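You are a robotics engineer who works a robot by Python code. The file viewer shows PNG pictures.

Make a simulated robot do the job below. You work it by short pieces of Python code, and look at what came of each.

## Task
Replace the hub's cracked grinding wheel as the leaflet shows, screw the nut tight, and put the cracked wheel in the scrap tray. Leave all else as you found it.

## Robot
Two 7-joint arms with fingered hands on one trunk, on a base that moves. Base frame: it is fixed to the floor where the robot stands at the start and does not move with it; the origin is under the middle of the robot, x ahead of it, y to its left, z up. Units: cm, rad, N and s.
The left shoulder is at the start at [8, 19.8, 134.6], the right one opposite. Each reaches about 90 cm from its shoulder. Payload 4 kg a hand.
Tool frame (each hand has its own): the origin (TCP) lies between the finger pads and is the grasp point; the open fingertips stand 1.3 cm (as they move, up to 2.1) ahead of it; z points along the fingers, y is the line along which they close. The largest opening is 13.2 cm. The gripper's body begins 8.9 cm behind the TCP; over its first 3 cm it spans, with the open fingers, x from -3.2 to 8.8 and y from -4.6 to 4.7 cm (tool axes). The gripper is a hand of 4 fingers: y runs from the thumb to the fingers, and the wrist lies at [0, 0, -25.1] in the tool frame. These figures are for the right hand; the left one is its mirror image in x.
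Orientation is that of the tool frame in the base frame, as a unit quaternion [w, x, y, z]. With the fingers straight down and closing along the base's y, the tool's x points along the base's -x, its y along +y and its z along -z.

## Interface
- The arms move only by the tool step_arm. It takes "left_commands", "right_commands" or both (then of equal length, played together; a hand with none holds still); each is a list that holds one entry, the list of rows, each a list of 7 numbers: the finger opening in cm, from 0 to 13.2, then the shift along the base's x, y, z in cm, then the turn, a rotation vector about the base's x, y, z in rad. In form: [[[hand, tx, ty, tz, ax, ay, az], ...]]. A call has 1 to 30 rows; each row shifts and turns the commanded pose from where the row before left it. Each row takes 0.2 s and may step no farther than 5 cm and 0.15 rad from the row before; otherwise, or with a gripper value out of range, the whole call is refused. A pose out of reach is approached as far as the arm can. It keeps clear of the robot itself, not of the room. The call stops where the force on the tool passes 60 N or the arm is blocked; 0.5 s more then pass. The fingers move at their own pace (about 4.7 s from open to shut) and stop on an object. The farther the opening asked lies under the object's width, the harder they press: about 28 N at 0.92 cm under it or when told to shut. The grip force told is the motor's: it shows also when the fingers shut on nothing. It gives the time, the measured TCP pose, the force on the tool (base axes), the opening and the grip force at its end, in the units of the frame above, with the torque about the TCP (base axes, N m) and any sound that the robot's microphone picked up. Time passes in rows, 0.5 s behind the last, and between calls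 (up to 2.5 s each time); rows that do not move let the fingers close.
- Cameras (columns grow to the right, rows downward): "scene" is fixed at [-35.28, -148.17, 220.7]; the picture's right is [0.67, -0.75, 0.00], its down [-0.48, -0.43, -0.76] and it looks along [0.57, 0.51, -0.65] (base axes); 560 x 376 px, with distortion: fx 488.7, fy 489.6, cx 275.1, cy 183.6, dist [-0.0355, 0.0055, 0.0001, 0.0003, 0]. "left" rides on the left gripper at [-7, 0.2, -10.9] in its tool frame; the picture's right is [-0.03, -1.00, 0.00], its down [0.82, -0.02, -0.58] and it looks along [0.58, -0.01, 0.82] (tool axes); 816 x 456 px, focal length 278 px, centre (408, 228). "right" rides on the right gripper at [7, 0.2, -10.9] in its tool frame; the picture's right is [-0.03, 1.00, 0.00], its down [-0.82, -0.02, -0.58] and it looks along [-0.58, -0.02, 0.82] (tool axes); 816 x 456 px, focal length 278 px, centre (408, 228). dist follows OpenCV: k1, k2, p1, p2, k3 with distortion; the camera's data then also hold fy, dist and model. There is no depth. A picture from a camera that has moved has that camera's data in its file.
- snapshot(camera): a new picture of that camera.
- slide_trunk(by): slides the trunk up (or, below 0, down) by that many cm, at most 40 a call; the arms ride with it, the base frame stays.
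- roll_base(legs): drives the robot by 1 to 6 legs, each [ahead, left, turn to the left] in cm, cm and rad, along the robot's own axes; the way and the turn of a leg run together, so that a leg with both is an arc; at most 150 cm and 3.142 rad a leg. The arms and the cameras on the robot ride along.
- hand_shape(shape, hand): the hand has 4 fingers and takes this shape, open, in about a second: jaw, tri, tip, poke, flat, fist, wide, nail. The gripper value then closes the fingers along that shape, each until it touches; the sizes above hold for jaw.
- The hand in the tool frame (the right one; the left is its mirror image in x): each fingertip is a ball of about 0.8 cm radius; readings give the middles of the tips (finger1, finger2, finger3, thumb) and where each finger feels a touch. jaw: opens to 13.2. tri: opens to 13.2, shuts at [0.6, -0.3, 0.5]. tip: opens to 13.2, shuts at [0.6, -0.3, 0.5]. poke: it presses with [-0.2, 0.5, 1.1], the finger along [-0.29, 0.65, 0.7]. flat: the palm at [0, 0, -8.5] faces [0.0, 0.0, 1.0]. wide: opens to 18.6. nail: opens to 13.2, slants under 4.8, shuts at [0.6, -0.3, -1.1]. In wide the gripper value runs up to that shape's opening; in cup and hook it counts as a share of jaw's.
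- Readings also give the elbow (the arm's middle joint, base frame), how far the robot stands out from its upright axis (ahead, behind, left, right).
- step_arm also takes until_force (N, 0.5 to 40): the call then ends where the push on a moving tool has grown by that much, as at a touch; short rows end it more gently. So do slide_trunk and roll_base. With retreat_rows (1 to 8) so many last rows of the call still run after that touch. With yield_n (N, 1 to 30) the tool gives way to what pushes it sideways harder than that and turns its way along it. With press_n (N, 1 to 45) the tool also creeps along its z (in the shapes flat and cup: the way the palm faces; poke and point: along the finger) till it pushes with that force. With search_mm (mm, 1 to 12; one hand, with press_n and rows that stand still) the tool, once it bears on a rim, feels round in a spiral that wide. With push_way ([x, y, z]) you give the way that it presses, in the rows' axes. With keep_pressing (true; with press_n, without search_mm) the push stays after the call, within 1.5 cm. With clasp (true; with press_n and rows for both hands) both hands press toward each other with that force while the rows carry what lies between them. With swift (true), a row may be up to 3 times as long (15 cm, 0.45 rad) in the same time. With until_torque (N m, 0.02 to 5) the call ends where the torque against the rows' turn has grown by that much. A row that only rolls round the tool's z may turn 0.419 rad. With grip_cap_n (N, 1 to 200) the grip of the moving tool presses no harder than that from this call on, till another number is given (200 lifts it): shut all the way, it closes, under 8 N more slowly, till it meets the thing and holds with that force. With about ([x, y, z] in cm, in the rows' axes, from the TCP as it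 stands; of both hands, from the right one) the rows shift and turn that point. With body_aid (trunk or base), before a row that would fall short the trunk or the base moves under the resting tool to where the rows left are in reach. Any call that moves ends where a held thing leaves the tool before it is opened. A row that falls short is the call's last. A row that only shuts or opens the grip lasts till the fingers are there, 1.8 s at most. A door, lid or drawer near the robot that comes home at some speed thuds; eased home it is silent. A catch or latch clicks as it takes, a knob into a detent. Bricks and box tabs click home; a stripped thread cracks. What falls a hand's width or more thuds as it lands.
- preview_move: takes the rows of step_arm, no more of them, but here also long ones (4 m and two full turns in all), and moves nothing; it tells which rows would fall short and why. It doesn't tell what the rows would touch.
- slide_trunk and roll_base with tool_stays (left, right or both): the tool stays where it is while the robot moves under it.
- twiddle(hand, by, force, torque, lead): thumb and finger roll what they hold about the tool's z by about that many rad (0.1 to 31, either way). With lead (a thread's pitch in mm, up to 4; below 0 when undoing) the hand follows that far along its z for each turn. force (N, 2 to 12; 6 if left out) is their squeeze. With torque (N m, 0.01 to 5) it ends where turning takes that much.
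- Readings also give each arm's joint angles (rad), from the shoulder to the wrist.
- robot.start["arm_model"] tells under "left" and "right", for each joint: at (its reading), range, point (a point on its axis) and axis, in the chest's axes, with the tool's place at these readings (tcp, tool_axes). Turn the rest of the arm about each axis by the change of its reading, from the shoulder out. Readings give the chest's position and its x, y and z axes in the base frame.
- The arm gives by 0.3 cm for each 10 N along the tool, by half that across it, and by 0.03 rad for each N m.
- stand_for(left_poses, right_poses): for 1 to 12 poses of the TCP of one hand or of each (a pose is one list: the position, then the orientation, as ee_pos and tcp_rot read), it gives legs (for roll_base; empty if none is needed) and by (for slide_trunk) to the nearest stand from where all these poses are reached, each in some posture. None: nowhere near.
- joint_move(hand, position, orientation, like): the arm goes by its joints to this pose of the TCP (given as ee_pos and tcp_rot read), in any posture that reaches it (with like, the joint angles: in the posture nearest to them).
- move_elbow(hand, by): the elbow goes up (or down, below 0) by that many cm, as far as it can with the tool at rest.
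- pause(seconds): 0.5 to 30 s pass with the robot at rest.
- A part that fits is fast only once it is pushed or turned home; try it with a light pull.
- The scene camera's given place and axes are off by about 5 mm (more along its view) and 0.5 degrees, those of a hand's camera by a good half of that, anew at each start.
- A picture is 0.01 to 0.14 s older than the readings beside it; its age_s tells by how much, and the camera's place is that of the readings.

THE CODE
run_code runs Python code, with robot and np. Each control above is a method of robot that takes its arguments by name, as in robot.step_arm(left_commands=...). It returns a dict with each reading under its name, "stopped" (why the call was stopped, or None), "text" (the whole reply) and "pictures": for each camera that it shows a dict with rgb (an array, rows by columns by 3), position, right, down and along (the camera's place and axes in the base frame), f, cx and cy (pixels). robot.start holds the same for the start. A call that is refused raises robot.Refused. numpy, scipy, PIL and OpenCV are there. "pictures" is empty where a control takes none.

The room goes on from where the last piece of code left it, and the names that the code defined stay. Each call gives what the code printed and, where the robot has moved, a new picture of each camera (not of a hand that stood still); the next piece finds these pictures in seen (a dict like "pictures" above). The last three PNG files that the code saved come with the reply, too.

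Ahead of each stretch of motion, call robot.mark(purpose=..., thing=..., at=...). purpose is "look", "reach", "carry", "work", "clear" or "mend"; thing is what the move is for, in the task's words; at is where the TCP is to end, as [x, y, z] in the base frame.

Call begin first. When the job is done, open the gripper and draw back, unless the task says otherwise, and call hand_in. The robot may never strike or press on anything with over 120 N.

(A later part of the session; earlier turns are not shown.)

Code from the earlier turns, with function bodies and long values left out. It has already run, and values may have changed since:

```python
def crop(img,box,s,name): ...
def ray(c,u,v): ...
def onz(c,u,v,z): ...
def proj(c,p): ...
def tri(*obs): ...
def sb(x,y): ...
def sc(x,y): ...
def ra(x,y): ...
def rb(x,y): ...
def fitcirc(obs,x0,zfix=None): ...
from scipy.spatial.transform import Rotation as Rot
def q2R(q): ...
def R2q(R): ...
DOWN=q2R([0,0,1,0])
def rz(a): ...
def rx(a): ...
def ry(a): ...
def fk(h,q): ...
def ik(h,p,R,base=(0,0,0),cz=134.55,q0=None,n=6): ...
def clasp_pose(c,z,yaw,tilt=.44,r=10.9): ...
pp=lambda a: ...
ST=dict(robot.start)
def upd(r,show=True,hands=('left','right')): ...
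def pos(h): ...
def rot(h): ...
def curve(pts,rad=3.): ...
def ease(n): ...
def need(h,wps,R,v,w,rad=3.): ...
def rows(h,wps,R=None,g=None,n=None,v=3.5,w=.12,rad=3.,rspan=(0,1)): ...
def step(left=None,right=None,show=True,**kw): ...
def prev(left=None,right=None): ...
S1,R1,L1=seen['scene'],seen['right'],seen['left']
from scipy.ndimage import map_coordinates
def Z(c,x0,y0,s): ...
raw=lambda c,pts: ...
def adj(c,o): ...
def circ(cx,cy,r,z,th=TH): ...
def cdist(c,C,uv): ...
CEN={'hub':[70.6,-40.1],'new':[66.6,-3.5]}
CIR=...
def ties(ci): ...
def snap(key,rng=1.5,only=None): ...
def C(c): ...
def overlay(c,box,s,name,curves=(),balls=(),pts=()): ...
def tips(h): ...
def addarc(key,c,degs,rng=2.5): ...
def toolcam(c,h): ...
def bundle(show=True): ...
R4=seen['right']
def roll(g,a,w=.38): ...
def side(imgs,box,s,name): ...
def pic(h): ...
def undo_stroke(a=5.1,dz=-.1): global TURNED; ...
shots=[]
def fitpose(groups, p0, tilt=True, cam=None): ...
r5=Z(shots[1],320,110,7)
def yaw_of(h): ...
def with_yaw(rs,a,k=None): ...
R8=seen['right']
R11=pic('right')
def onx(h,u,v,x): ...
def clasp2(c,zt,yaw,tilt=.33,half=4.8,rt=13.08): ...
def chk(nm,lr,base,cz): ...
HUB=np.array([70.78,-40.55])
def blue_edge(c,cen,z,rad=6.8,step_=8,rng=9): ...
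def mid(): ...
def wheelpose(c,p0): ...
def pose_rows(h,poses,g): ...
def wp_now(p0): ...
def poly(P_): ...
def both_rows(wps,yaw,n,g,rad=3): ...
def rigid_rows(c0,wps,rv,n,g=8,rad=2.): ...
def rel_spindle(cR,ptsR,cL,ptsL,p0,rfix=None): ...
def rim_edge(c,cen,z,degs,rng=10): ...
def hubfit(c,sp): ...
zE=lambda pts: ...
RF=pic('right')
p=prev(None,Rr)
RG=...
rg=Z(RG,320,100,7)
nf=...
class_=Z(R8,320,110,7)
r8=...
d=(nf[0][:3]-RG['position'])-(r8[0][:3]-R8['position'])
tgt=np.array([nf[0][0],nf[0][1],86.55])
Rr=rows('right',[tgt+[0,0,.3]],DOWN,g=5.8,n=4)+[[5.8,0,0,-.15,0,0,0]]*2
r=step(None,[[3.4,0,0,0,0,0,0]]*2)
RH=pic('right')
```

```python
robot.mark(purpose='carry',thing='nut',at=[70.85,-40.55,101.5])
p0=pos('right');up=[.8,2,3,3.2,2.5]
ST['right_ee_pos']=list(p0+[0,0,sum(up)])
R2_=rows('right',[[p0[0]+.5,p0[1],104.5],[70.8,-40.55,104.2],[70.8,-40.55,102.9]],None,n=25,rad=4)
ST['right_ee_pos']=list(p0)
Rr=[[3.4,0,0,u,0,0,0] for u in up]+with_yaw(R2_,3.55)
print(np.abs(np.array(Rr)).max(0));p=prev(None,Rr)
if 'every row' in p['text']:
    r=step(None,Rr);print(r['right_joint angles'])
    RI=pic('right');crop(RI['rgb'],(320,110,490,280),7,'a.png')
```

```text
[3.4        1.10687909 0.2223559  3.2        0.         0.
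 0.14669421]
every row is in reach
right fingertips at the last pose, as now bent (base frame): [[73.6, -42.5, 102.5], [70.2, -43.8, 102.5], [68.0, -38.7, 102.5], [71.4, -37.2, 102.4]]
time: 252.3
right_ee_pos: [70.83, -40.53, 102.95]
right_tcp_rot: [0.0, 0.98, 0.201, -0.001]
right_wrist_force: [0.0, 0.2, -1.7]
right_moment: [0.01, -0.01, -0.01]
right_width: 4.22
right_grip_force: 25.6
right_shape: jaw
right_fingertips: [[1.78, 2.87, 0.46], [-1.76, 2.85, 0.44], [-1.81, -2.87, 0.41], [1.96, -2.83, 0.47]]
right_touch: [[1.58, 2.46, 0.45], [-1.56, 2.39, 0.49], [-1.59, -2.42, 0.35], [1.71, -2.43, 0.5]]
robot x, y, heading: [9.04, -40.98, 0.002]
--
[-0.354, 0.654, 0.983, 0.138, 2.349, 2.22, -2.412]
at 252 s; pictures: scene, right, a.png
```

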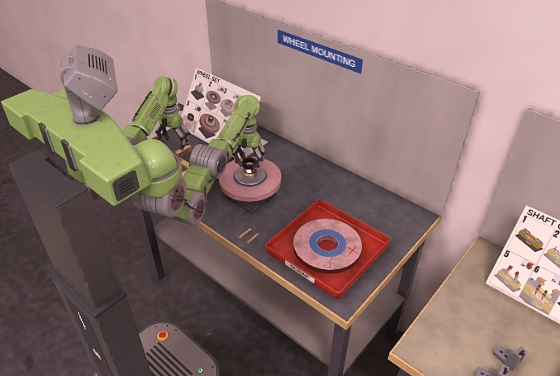

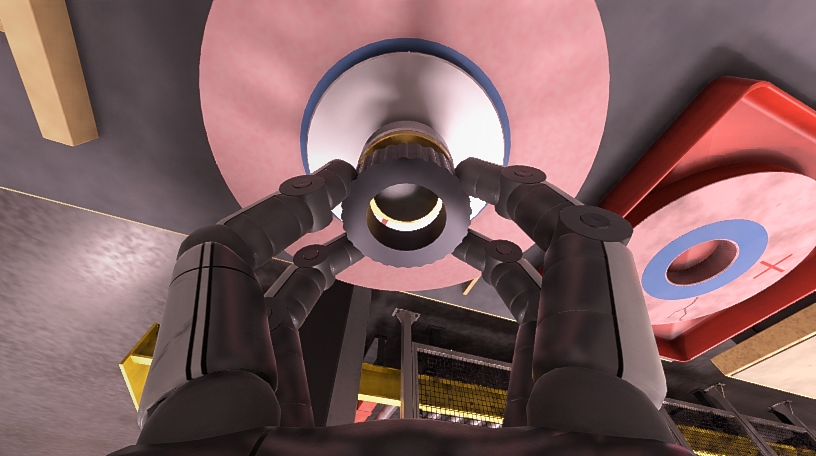

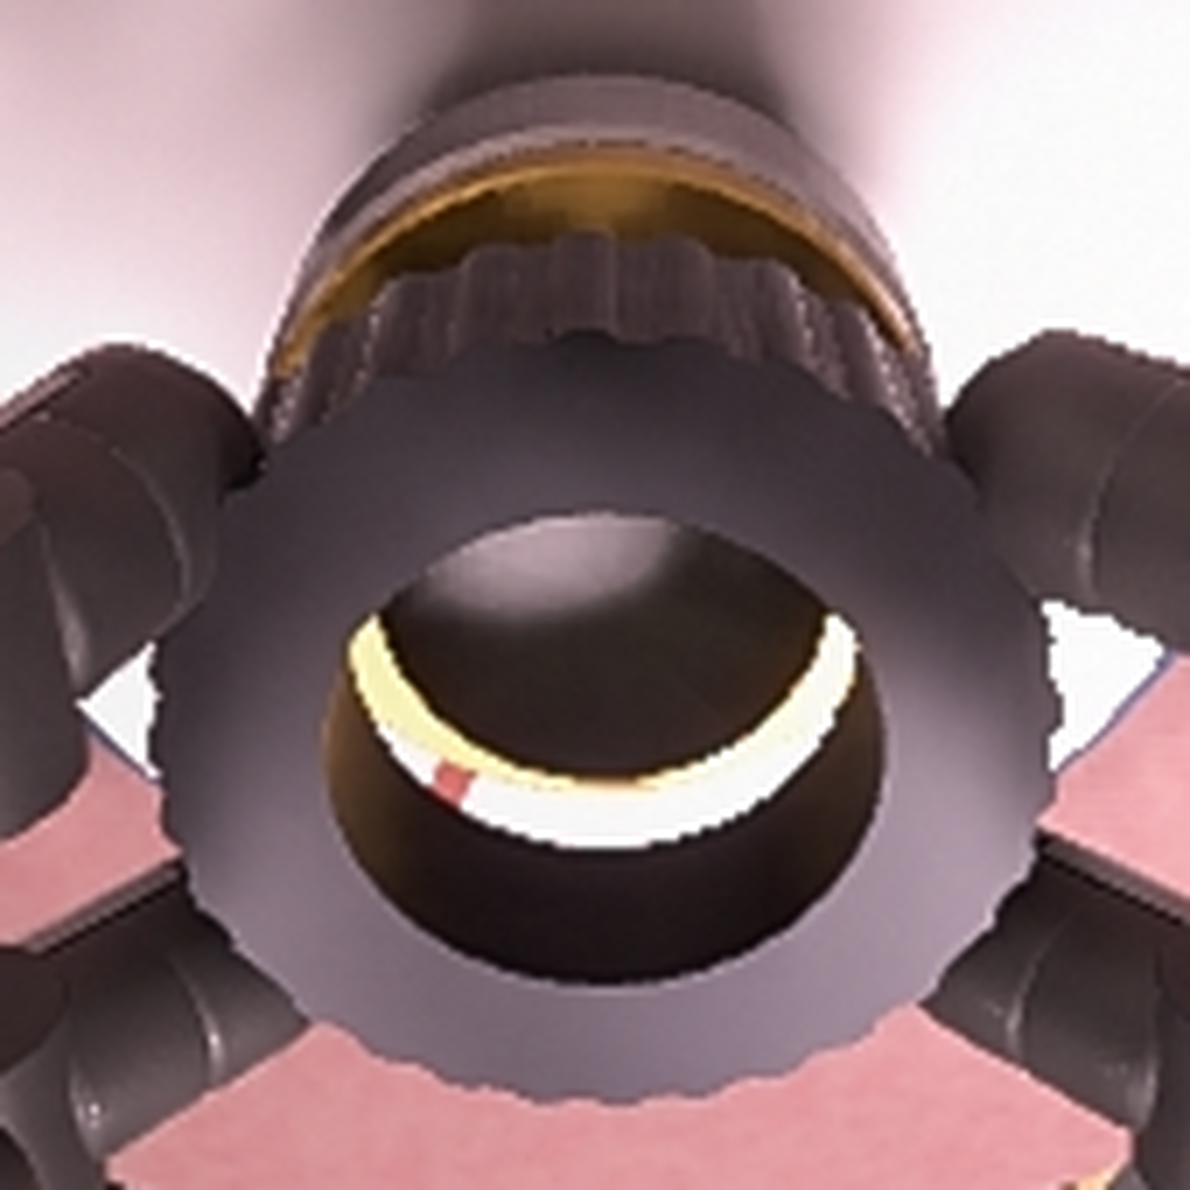

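```python
ri=Z(RI,320,110,7)
nI=fitpose([(2.9,0,ri([(590,335),(150,720),(1062,715),(610,1103),(300,1015),(920,1005)])),(1.81,0,ri([(610,513),(322,750),(889,745),(610,985),(400,905),(805,912),(440,560),(780,560)])),(1.81,-1.63,ri([(610,850),(440,795),(780,793)])),(2.9,-1.63,ri([(600,235),(400,282),(790,272)]))],[*HUB,103.2])
hI=hubfit(RI,ri([(385,630),(470,735),(605,779),(740,735),(822,630)]))
print(nI,hI)
nb=nI[0][:3]+Rot.from_rotvec([nI[0][3],nI[0][4],0]).apply([0,0,-1.63]);print(nb,hI[0][0][:3]-nb)
# reference: nut on the thread, same wrist angle
n5=fitpose([(2.9,0,r5([(600,372),(158,740),(1058,740),(600,1122),(260,990),(950,990),(330,437),(860,435)])),(1.81,0,r5([(610,543),(328,770),(886,775),(605,1008),(400,925),(800,940),(450,582),(770,585)]))],[70.8,-40.5,102])
h5=hubfit(shots[1],[]);print(n5,h5,h5[0][0][:3]-n5[0][:3])
```

```text
(array([ 70.954, -40.56 , 103.333,  -0.   ,  -0.003]), np.float64(0.44)) ((array([ 70.799, -40.575,  96.181,   0.   ,   0.   ]), np.float64(0.52)), 20, 21)
[ 70.95888999 -40.56       101.70300733] [-0.15988999 -0.015      -5.52200733]
(array([ 70.745, -40.653, 101.767,  -0.011,  -0.004]), np.float64(0.39)) ((array([ 70.723, -40.69 ,  96.199,   0.   ,   0.   ]), np.float64(0.12)), 18, 20) [-0.022 -0.037 -5.568]
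at 252 s; pictures: none, as the robot has not moved
```

```python
Rr=[[3.4,-.14,0,-.35,0,0,0],[3.4,0,0,-.3,0,0,0]]+[[3.4,0,0,-.13,0,0,0]]*9
r=step(None,Rr,until_force=4.5)
RJ=pic('right');side([shots[1]['rgb'],RJ['rgb']],(320,110,490,280),4.5,'a.png')
```

```text
time: 255.1
right_ee_pos: [70.8, -40.6, 101.43]
right_tcp_rot: [0.002, 0.98, 0.2, 0.001]
right_wrist_force: [3.6, -1.6, -1.1]
right_moment: [0.0, -0.04, -0.1]
right_width: 4.23
right_grip_force: 25.7
right_shape: jaw
right_fingertips: [[1.81, 2.93, 0.4], [-1.76, 2.85, 0.44], [-1.82, -2.8, 0.51], [1.84, -2.83, 0.52]]
right_touch: [[1.6, 2.55, 0.39], [-1.6, 2.43, 0.52], [-1.61, -2.39, 0.54], [1.64, -2.39, 0.5]]
robot x, y, heading: [9.05, -40.98, 0.002]
stopped in row 11 (right hand): the force on the tool changed by as much as was asked; the commanded pose now lies on the row's line, as far along as the tool got
--
at 255 s; pictures: scene, right, a.png
```

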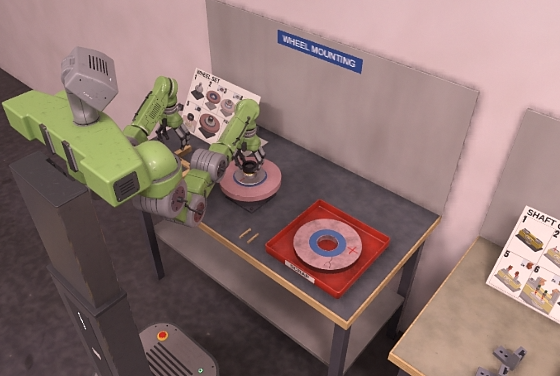

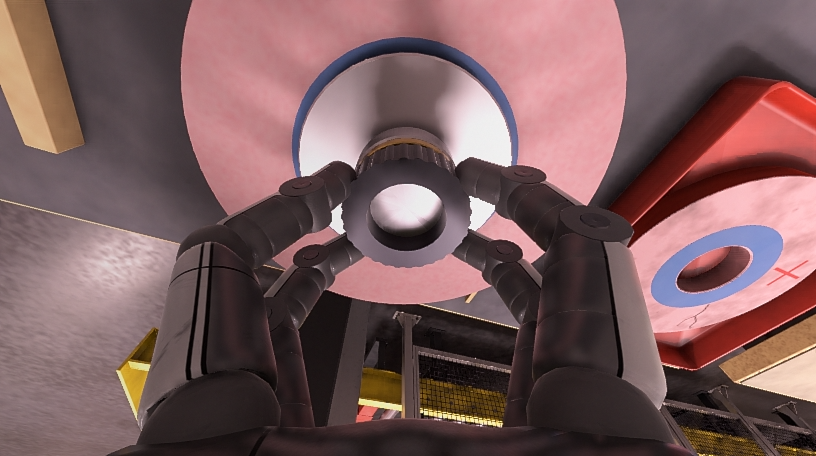

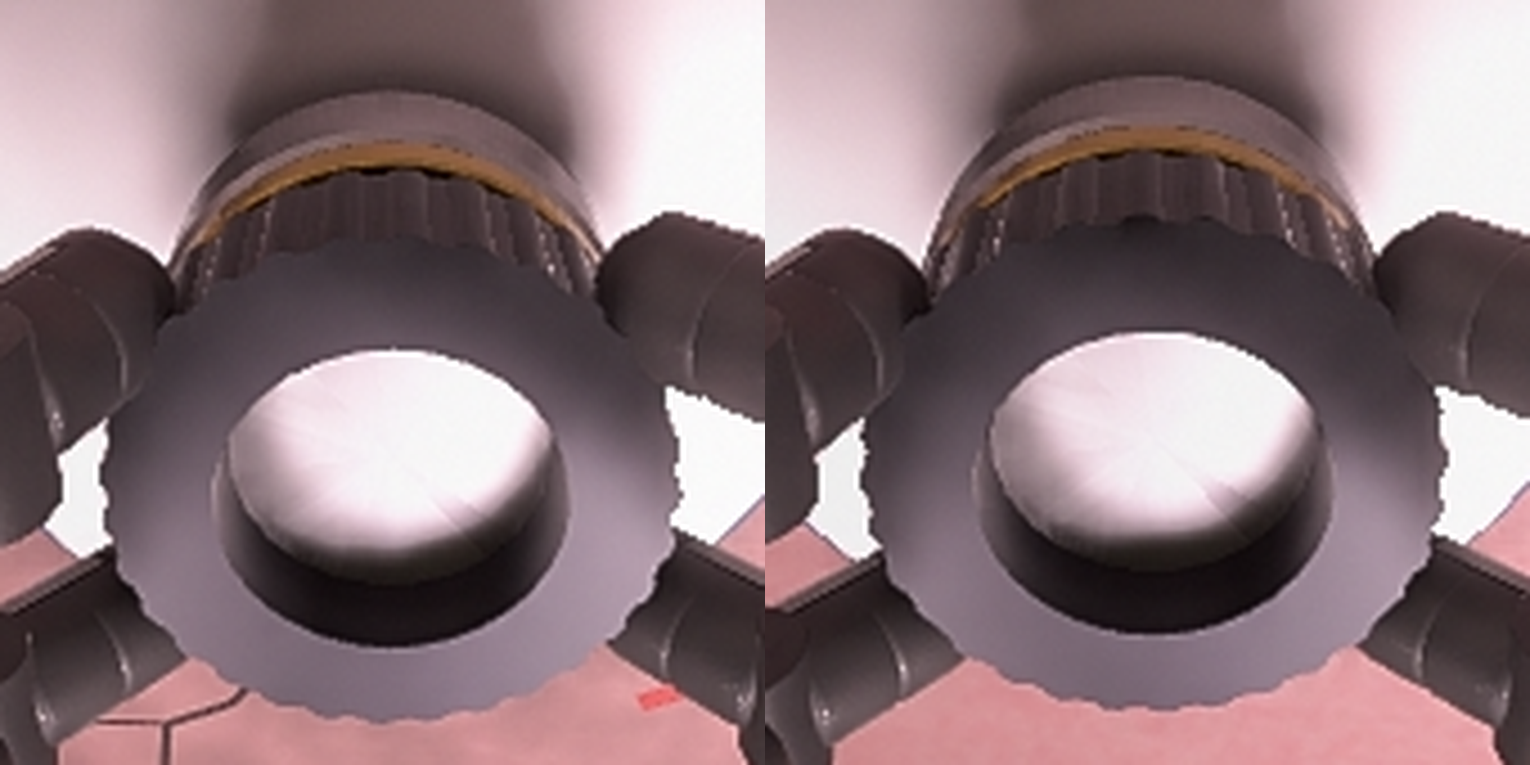

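```python
robot.mark(purpose='work',thing='nut',at=[70.85,-40.55,100.7])
Rr=roll(3.4,-5.1,.3);Rr[0][1]=.08;Rr[0][2]=-.03
y0=yaw_of('right')
r=step(None,Rr,press_n=3,until_torque=.6);print(r['right_joint angles'])
ON=(y0-yaw_of('right'))%(2*np.pi);print(ON)
RK=pic('right');side([RJ['rgb'],RK['rgb'],R4['rgb']],(335,120,485,280),3.5,'a.png')
```

```text
time: 259.9
right_ee_pos: [70.94, -40.72, 101.28]
right_tcp_rot: [0.0, 0.7, 0.714, -0.001]
right_wrist_force: [2.7, -2.3, 0.8]
right_moment: [0.01, -0.01, 0.04]
right_width: 4.27
right_grip_force: 26.5
right_shape: jaw
right_fingertips: [[1.85, 2.81, 0.47], [-1.83, 2.76, 0.37], [-1.82, -2.8, 0.51], [1.95, -2.94, 0.48]]
right_touch: [[1.63, 2.49, 0.35], [-1.6, 2.43, 0.43], [-1.58, -2.43, 0.58], [1.57, -2.5, 0.5]]
robot x, y, heading: [9.04, -40.98, 0.002]
--
[-0.353, 0.852, 0.113, 1.073, 1.925, 2.775, 2.258]
5.095223367535945
at 260 s; pictures: scene, right, a.png
```

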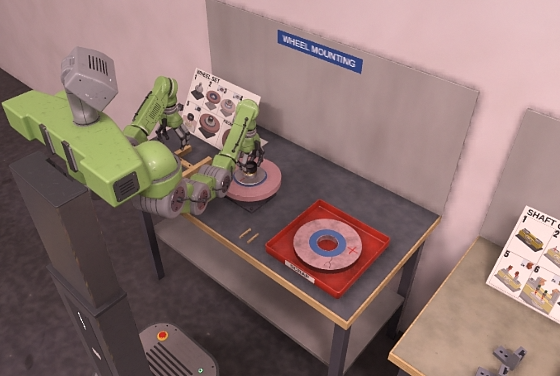

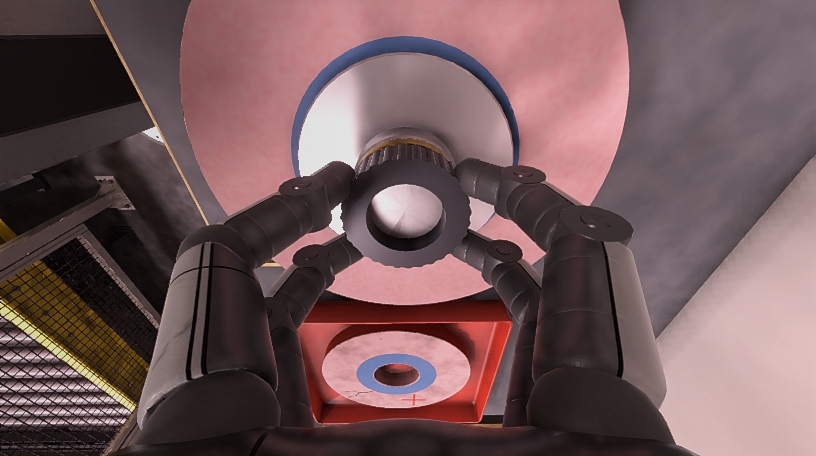

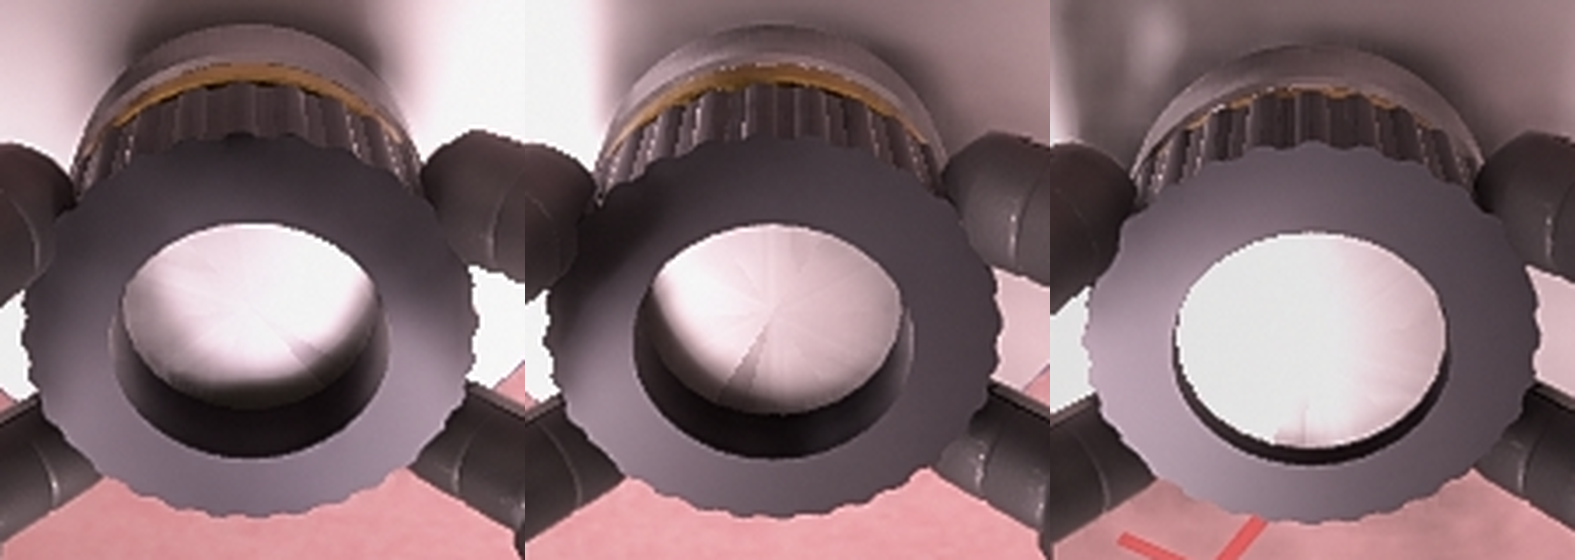

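```python
def do_stroke(a=5.1,w=.34,g=3.6,tq=.6):
    global ON
    back=roll(5.9,a,.41)
    r=step(None,[[5.9,0,0,0,0,0,0]]+back+[[g,0,0,0,0,0,0]],show=False)
    print('grip',r['stopped'],r['right_ee_pos'],r['right_wrist_force'],r['right_width'],r['right_grip_force'],r['time'])
    if r['stopped']: return r
    y0=yaw_of('right')
    r=step(None,roll(g,-a,w),press_n=2,until_torque=tq,show=False);ON+=(y0-yaw_of('right')+.1)%(2*np.pi)-.1
    print('turn',round(ON,2),r['stopped'],r['right_ee_pos'],r['right_wrist_force'],r['right_moment'],r['right_width'],[l for l in r['text'].split('\n') if 'sound' in l or 'heard' in l]);return r
sh=[]
for i in range(4):
    r=do_stroke();sh.append(pic('right'))
    if r['stopped']: break
side([s['rgb'] for s in sh],(335,120,485,280),2.8,'a.png')
```

```text
grip None [70.75, -40.53, 101.2] [-0.1, 0.2, 0.3] 4.38 24.8 266.4
turn 10.2 None [70.82, -40.69, 101.07] [1.0, -2.5, 2.1] [-0.06, -0.05, 0.06] 4.41 []
grip None [70.65, -40.56, 100.99] [-0.5, 0.0, -0.2] 4.31 21.4 277.1
turn 15.31 None [70.83, -40.56, 100.73] [1.0, -1.7, 1.4] [0.0, -0.04, 0.06] 4.32 []
grip None [70.73, -40.64, 100.82] [0.0, -0.3, 0.0] 4.33 24.3 287.1
turn 20.41 None [70.82, -40.47, 100.58] [-1.2, -2.8, 0.5] [-0.03, -0.06, 0.01] 4.33 []
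grip None [70.87, -40.57, 100.5] [0.3, -0.8, -0.3] 4.31 22.3 297.1
turn 25.51 None [70.73, -40.58, 100.4] [0.0, -3.4, 1.9] [0.0, -0.03, 0.07] 4.32 []
at 301 s; pictures: scene, right, a.png
```

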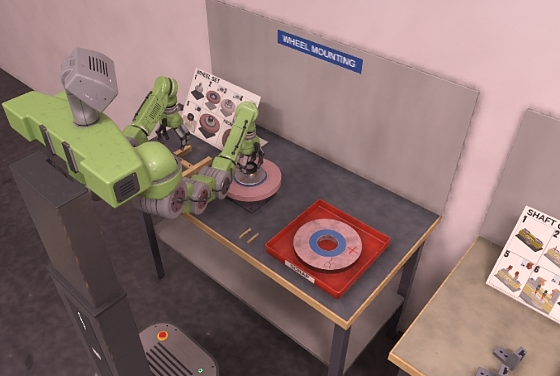

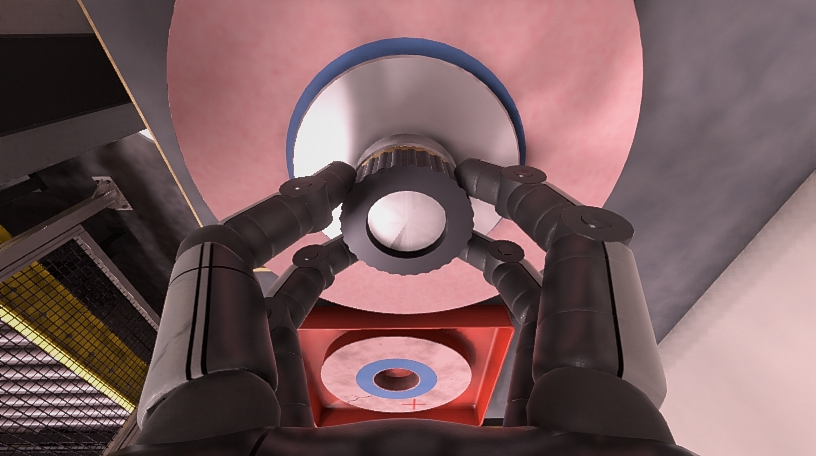

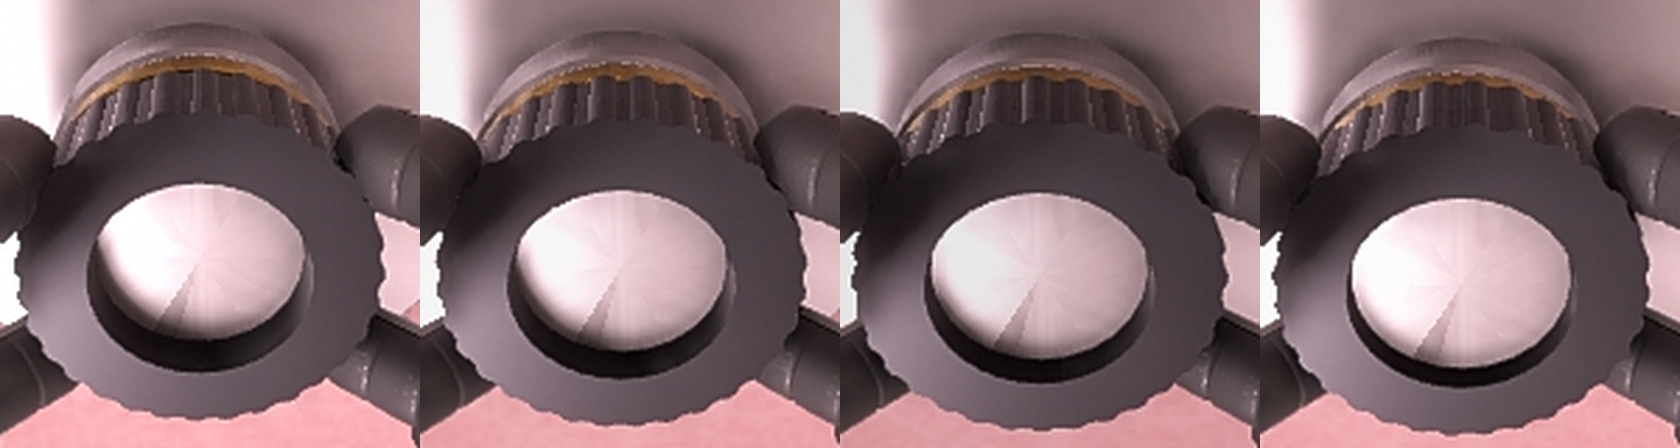

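```python
def do_stroke(a=5.1,w=.34,g=3.6,tq=.6,dz=0):
    global ON
    back=roll(5.9,a,.41);back[0][3]=dz
    r=step(None,[[5.9,0,0,0,0,0,0]]+back+[[g,0,0,0,0,0,0]],show=False)
    print('grip',r['stopped'],r['right_ee_pos'],r['right_wrist_force'],r['right_width'],r['right_grip_force'],r['time'])
    if r['stopped']: return r
    sh.append(pic('right'))
    y0=yaw_of('right')
    r=step(None,roll(g,-a,w),press_n=2,until_torque=tq,show=False);ON+=(y0-yaw_of('right')+.1)%(2*np.pi)-.1
    print('turn',round(ON,2),r['stopped'],r['right_ee_pos'],r['right_wrist_force'],r['right_moment'],r['right_width'],[l for l in r['text'].split('\n') if 'sound' in l or 'heard' in l]);return r
sh=[]
for i in range(2):
    r=do_stroke(5.1,.28 if i==0 else .2,3.1,.6,.35 if i==0 else .06);sh.append(pic('right'))
    if r['stopped']: break
print(r['text'])
side([s['rgb'] for s in sh[-2:]]+[R4['rgb']],(335,120,485,280),3.6,'a.png')
```

```text
grip None [70.73, -40.58, 100.54] [-0.3, -0.3, 0.3] 4.23 28.3 307.1
turn 30.62 None [70.76, -40.56, 100.47] [0.3, -2.6, 1.9] [0.01, -0.08, 0.06] 4.23 []
grip None [70.7, -40.53, 100.37] [-0.3, 0.4, -0.6] 4.1 28.1 317.8
turn 32.85 stopped in row 14 (right hand): the torque grew by the amount asked; the commanded pose is now the measured one [70.9, -40.45, 100.32] [1.0, 0.7, -0.4] [0.06, -0.03, 0.01] 4.16 []
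time: 321.2
left_ee_pos: [60.04, -7.94, 102.95]
left_tcp_rot: [0.0, -0.147, 0.989, -0.002]
left_wrist_force: [-0.5, 0.0, -0.2]
left_moment: [0.0, 0.0, -0.02]
left_width: 7.99
left_grip_force: 0.0
left_shape: jaw
left_fingertips: [[-1.88, 4.81, 0.52], [1.71, 4.83, 0.53], [1.8, -4.82, 0.5], [-1.81, -4.77, 0.6]]
left_joint angles: [0.291, -0.086, 1.593, 0.475, 2.063, 2.621, -2.648]
left_elbow: [31.72, -16.38, 119.45]
right_ee_pos: [70.9, -40.45, 100.32]
right_tcp_rot: [-0.002, -0.613, 0.79, 0.0]
right_wrist_force: [1.0, 0.7, -0.4]
right_moment: [0.06, -0.03, 0.01]
right_width: 4.16
right_grip_force: 28.4
right_shape: jaw
right_fingertips: [[1.82, 2.9, 0.5], [-1.75, 2.8, 0.52], [-1.76, -2.72, 0.45], [1.88, -2.7, 0.47]]
right_touch: [[1.55, 2.53, 0.57], [-1.59, 2.45, 0.51], [-1.53, -2.47, 0.5], [1.68, -2.47, 0.56]]
right_joint angles: [-0.353, 0.7, 0.497, 0.745, 2.131, 2.532, -0.405]
right_elbow: [42.88, -50.85, 117.75]
right joints allow a turn about the tool's z of: [3.491, -2.793]
trunk travel left (down, up): [-74.5, 9.5]
robot x, y, heading: [9.04, -40.98, 0.002]
stands out: [69.2, 27.5, 40.4, 28.3]
chest position: [9.1, -40.68, 133.51]
chest axes: [[1.0, 0.0022, -0.003], [-0.0022, 1.0, -0.0011], [0.003, 0.0012, 1.0]]
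stopped in row 14 (right hand): the torque grew by the amount asked; the commanded pose is now the measured one
at 321 s; pictures: scene, right, a.png
```

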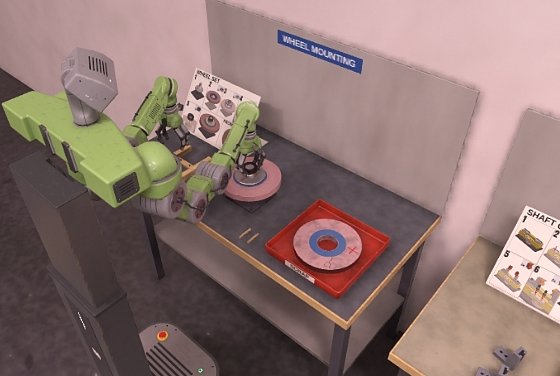

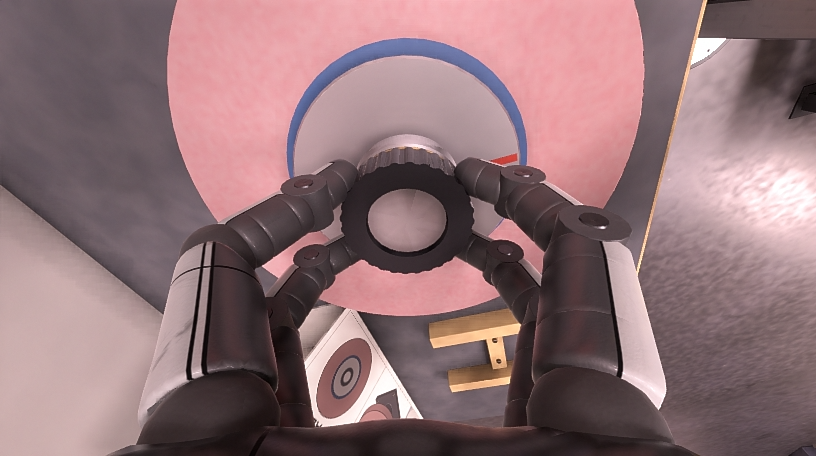

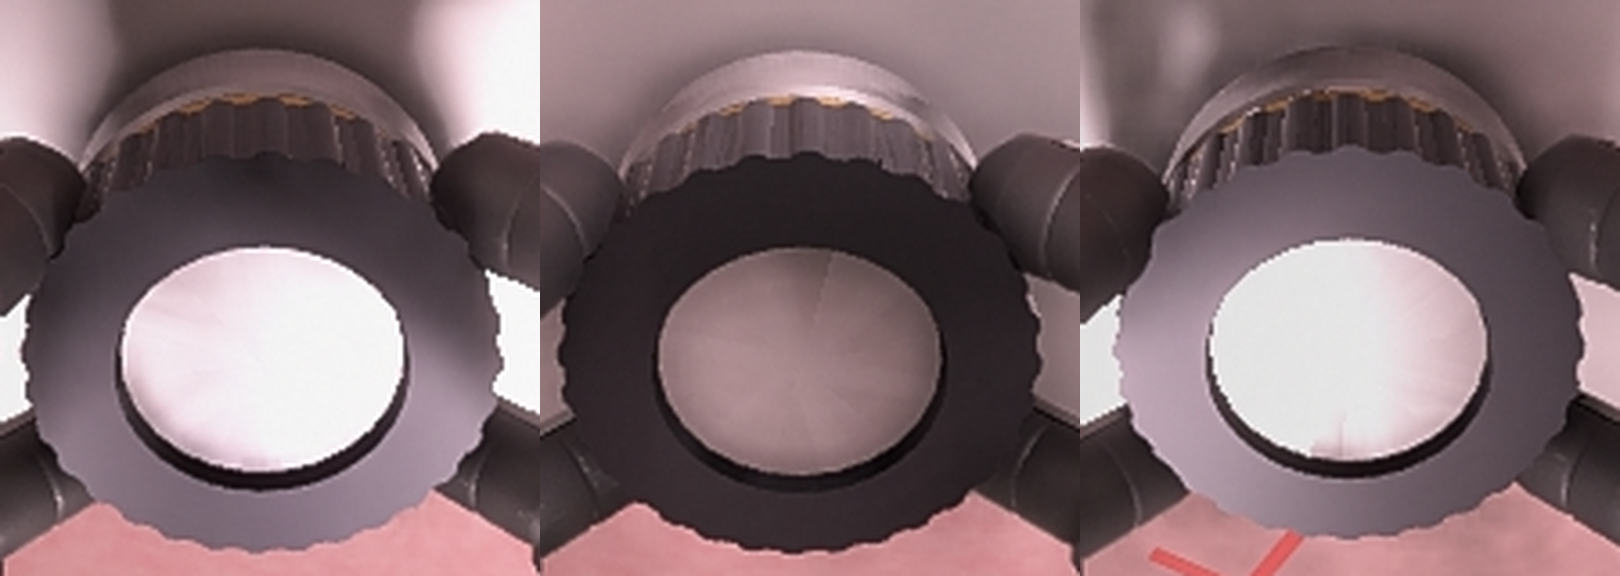

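```python
T0=pic('right');y0=yaw_of('right')
r=step(None,[[3.1,0,0,0,0,0,-.04]]*8,until_torque=1.5);print(y0-yaw_of('right'))
T1=pic('right');side([T0['rgb'],T1['rgb']],(320,110,530,290),4,'a.png')
```

```text
time: 324.4
right_ee_pos: [70.9, -40.46, 100.32]
right_tcp_rot: [-0.003, -0.494, 0.869, 0.0]
right_wrist_force: [2.0, -1.4, 0.7]
right_moment: [0.05, -0.04, 0.9]
right_width: 4.19
right_grip_force: 28.2
right_shape: jaw
right_fingertips: [[1.72, 2.86, 0.45], [-1.86, 2.86, 0.5], [-1.76, -2.72, 0.45], [1.95, -2.8, 0.5]]
right_touch: [[1.64, 2.41, 0.4], [-1.66, 2.5, 0.57], [-1.64, -2.45, 0.49], [1.7, -2.43, 0.56]]
robot x, y, heading: [9.05, -40.98, 0.002]
--
0.2859767920947296
at 325 s; pictures: scene, right, a.png
```

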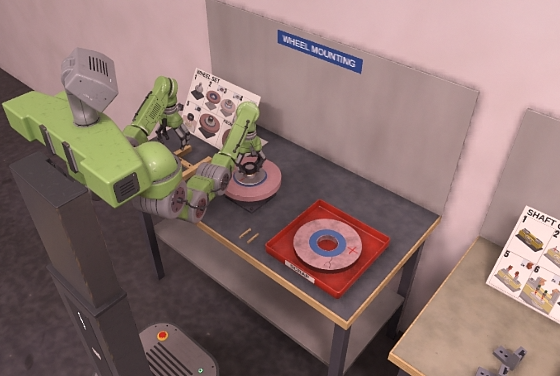

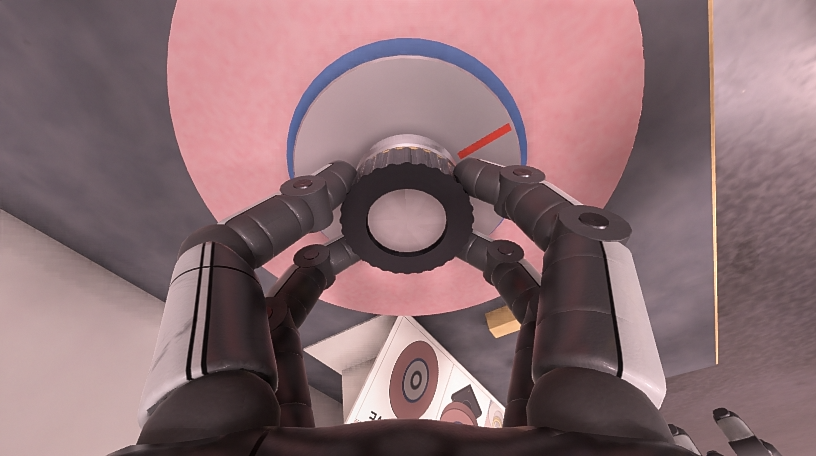

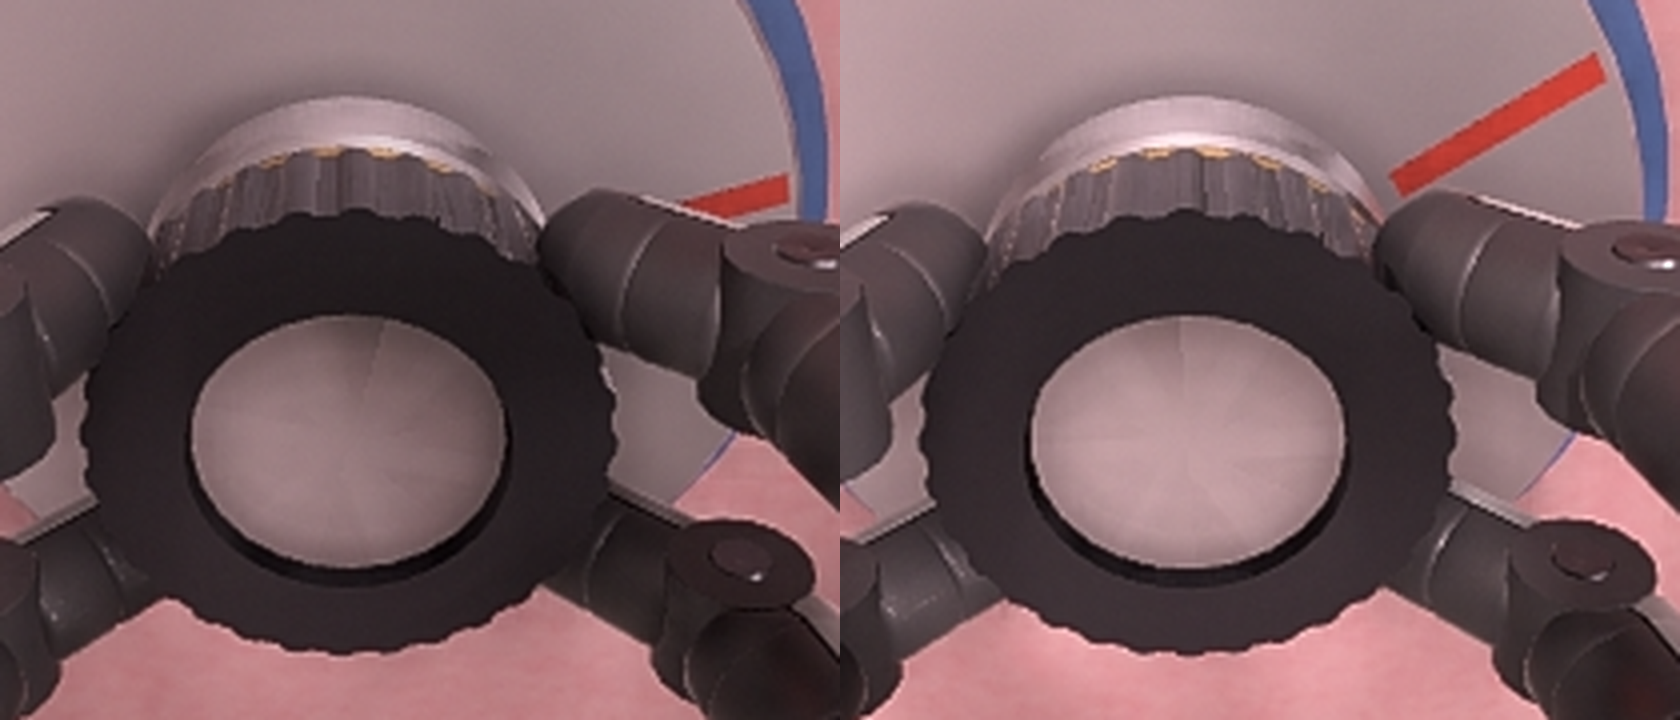

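```python
def knurl(c,N=None):
    a=C(c);im=c['rgb'].astype(float).sum(2)
    zz=Z(c,320,110,4)
    p=fitpose([(2.9,0,zz([(350,210),(84,430),(614,430),(350,654)])),(1.81,0,zz([(350,315),(185,440),(513,440),(350,587)]))],[*HUB,101],False)[0][:3]
    cam=np.arctan2(*(c['position'][:2]-p[:2])[::-1])
    th=cam+np.pi+np.radians(np.arange(-42,42,.5));rs=np.arange(2.6,3.2,.01);R=[]
    for t in th:
        q=proj(a,np.stack([p[0]+rs*np.cos(t),p[1]+rs*np.sin(t),np.full_like(rs,p[2])],1));v=map_coordinates(im,[q[:,1],q[:,0]],order=1)
        R.append(rs[0]+.01*np.clip((v[-1]-v)/(v[-1]-v[0]),0,1).sum())
    R=np.array(R);R-=np.polyval(np.polyfit(th-th.mean(),R,2),th-th.mean())
    amp={n:(R*np.exp(1j*n*th)).mean() for n in range(16,45)}
    n=N or max(amp,key=lambda k:abs(amp[k]));return n,round(abs(amp[n]),4),round(np.angle(amp[n])/n,3),round(2*np.pi/n,3),round(cam,3)
print(knurl(T0),knurl(T1))
```

```text
(30, np.float64(0.0184), np.float64(0.0), 0.209, np.float64(-1.823)) (30, np.float64(0.0202), np.float64(-0.046), 0.209, np.float64(-2.116))
at 325 s; pictures: none, as the robot has not moved
```

```python
r=step(None,[[2.6,0,0,0,0,0,-.035]]*3,until_torque=.8)
T2=pic('right');print(knurl(T1,30),knurl(T2,30))
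```

```text
time: 325.7
right_ee_pos: [70.9, -40.46, 100.31]
right_tcp_rot: [-0.001, -0.452, 0.892, 0.001]
right_wrist_force: [1.7, -2.5, -0.1]
right_moment: [-0.01, 0.01, 1.1]
right_width: 4.23
right_grip_force: 28.3
right_shape: jaw
right_fingertips: [[1.72, 2.86, 0.45], [-1.86, 2.86, 0.5], [-1.76, -2.72, 0.45], [1.78, -2.84, 0.51]]
right_touch: [[1.54, 2.54, 0.49], [-1.76, 2.47, 0.48], [-1.63, -2.37, 0.46], [1.57, -2.45, 0.51]]
robot x, y, heading: [9.04, -40.98, 0.002]
--
(30, np.float64(0.0202), np.float64(-0.046), 0.209, np.float64(-2.116)) (30, np.float64(0.0198), np.float64(0.085), 0.209, np.float64(-2.211))
at 326 s; pictures: scene, right
```

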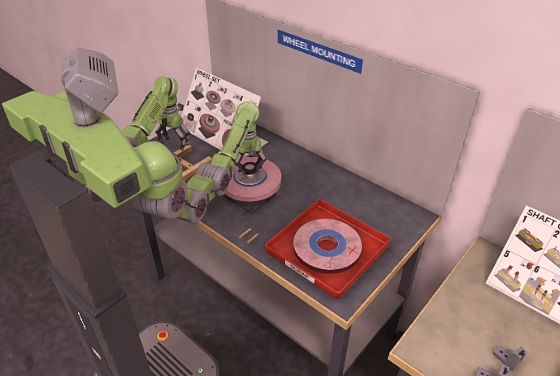

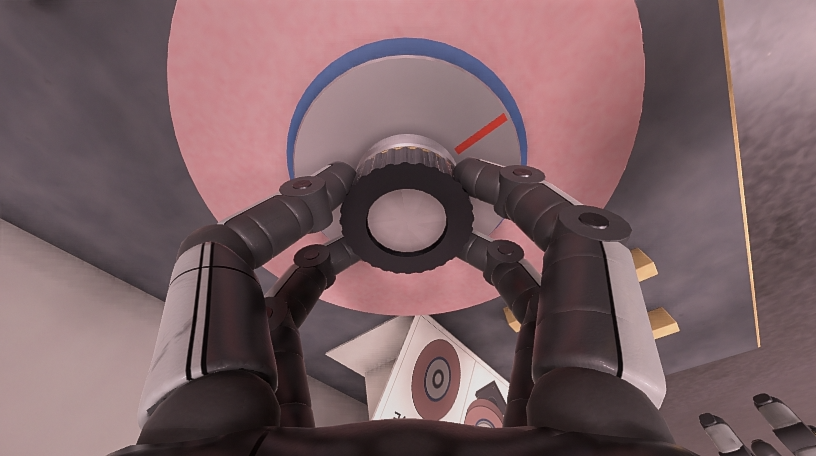

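```python
kp=knurl(T2,30)
for i in range(2):
    r=step(None,[[2.6,0,0,0,0,0,-.035]]*3,until_torque=.8,show=False)
    T3=pic('right');k=knurl(T3,30)
    dn=-((kp[2]-k[2]+.03)%.2094-.03);print(r['stopped'],r['right_moment'],r['right_wrist_force'],'hand',round(k[4]-kp[4],3),'nut',round(dn,3),r['right_grip_force'],[l for l in r['text'].split('\n') if 'sound' in l or 'heard' in l]);kp=k
    if r['stopped'] or r['right_moment'][2]>1.55 or dn>-.025: break
print(r['text'])
```

```text
None [0.07, 0.0, 1.37] [0.3, -1.4, 0.4] hand -0.099 nut -0.069 28.3 []
None [-0.02, -0.04, 1.49] [-1.6, -4.1, 0.3] hand -0.099 nut -0.092 27.8 []
time: 328.0
left_ee_pos: [59.99, -8.11, 103.01]
left_tcp_rot: [-0.001, -0.147, 0.989, -0.002]
left_wrist_force: [-0.4, -0.1, 0.1]
left_moment: [-0.01, 0.01, 0.0]
left_width: 7.99
left_grip_force: 0.0
left_shape: jaw
left_fingertips: [[-1.88, 4.81, 0.52], [1.71, 4.83, 0.53], [1.8, -4.82, 0.5], [-1.81, -4.77, 0.6]]
left_joint angles: [0.29, -0.084, 1.593, 0.475, 2.063, 2.62, -2.648]
left_elbow: [31.72, -16.38, 119.45]
right_ee_pos: [70.9, -40.47, 100.3]
right_tcp_rot: [-0.003, -0.362, 0.932, -0.001]
right_wrist_force: [-1.6, -4.1, 0.3]
right_moment: [-0.02, -0.04, 1.49]
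right_width: 4.22
right_grip_force: 27.8
right_shape: jaw
right_fingertips: [[1.72, 2.86, 0.45], [-1.81, 2.84, 0.57], [-1.85, -2.67, 0.37], [1.9, -2.81, 0.47]]
right_touch: [[1.59, 2.46, 0.53], [-1.58, 2.42, 0.48], [-1.62, -2.39, 0.39], [1.57, -2.47, 0.49]]
right_joint angles: [-0.353, 0.738, 0.393, 0.833, 2.091, 2.583, 0.134]
right_elbow: [42.62, -50.95, 117.18]
right joints allow a turn about the tool's z of: [2.967, -3.491]
trunk travel left (down, up): [-74.5, 9.5]
robot x, y, heading: [9.04, -40.98, 0.002]
stands out: [68.6, 27.5, 40.3, 28.5]
chest position: [9.08, -40.8, 133.53]
chest axes: [[1.0, 0.0021, -0.0026], [-0.0021, 1.0, -0.0002], [0.0026, 0.0002, 1.0]]
at 328 s; pictures: scene, right
```

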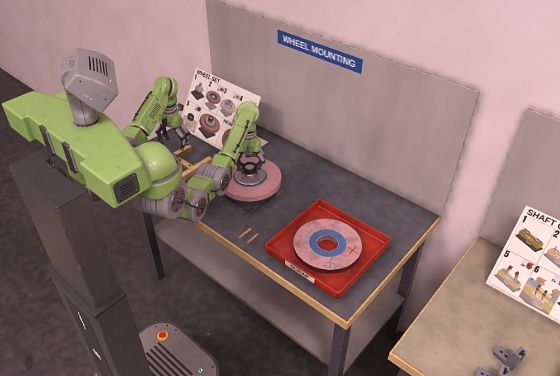

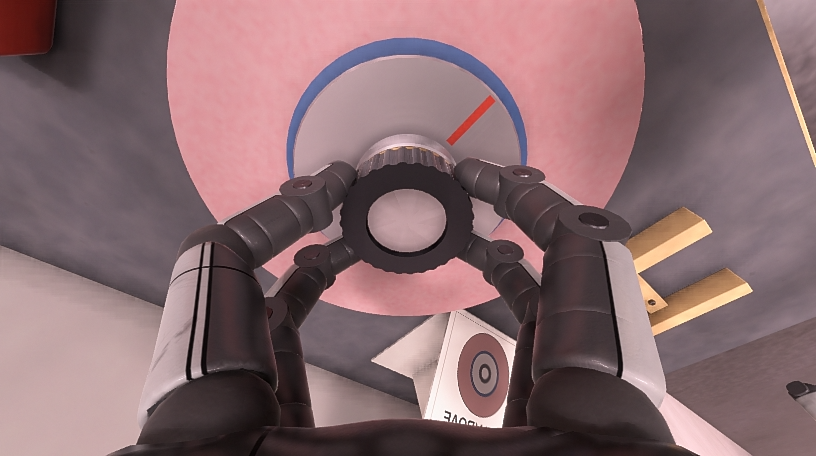

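```python
robot.mark(purpose='clear',thing='nut',at=[58,-44,107])
r=step(None,[[8,0,0,0,0,0,0]],show=False);print(r['right_width'],r['right_moment'],r['stopped'])
T4=pic('right');print(kp,knurl(T4,30))
Rr=rows('right',[[70.85,-40.5,107],[58,-44,107]],ry(-.3)*DOWN,g=10,rad=3,v=2.5,rspan=(.25,1))
p=prev(None,Rr)
if 'every row' in p['text']:
    r=step(None,Rr)
    F=pic('right');SF=pic('scene')
    crop(F['rgb'],(300,60,580,290),4.5,'a.png')
    side([S1['rgb'],SF['rgb']],(140,60,400,310),3.2,'b.png')
    overlay(F,(370,120,520,260),7,'c.png',[circ(*CEN['hub'],*CIR[k]) for k in ('blot','ftop','nbot','ntop')])
```

```text
7.93 [-0.03, -0.02, 0.01] None
(30, np.float64(0.0204), np.float64(-0.076), 0.209, np.float64(-2.409)) (30, np.float64(0.0169), np.float64(0.095), 0.209, np.float64(-2.453))
every row is in reach
right fingertips at the last pose, as now bent (base frame): [[56.5, -39.3, 106.1], [59.9, -39.3, 107.1], [59.9, -48.9, 107.1], [56.4, -48.9, 106.0]]
time: 333.1
right_ee_pos: [57.92, -44.07, 107.03]
right_tcp_rot: [0.152, 0.001, 0.988, -0.001]
right_wrist_force: [-0.5, 0.1, 0.1]
right_moment: [-0.04, 0.02, 0.02]
right_width: 9.76
right_grip_force: 0.1
right_shape: jaw
right_fingertips: [[1.69, 5.79, 0.47], [-1.83, 5.8, 0.5], [-1.81, -5.76, 0.51], [1.85, -5.83, 0.56]]
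robot x, y, heading: [9.04, -40.98, 0.002]
--
at 333 s; pictures: scene, right, a.png, b.png, c.png
```

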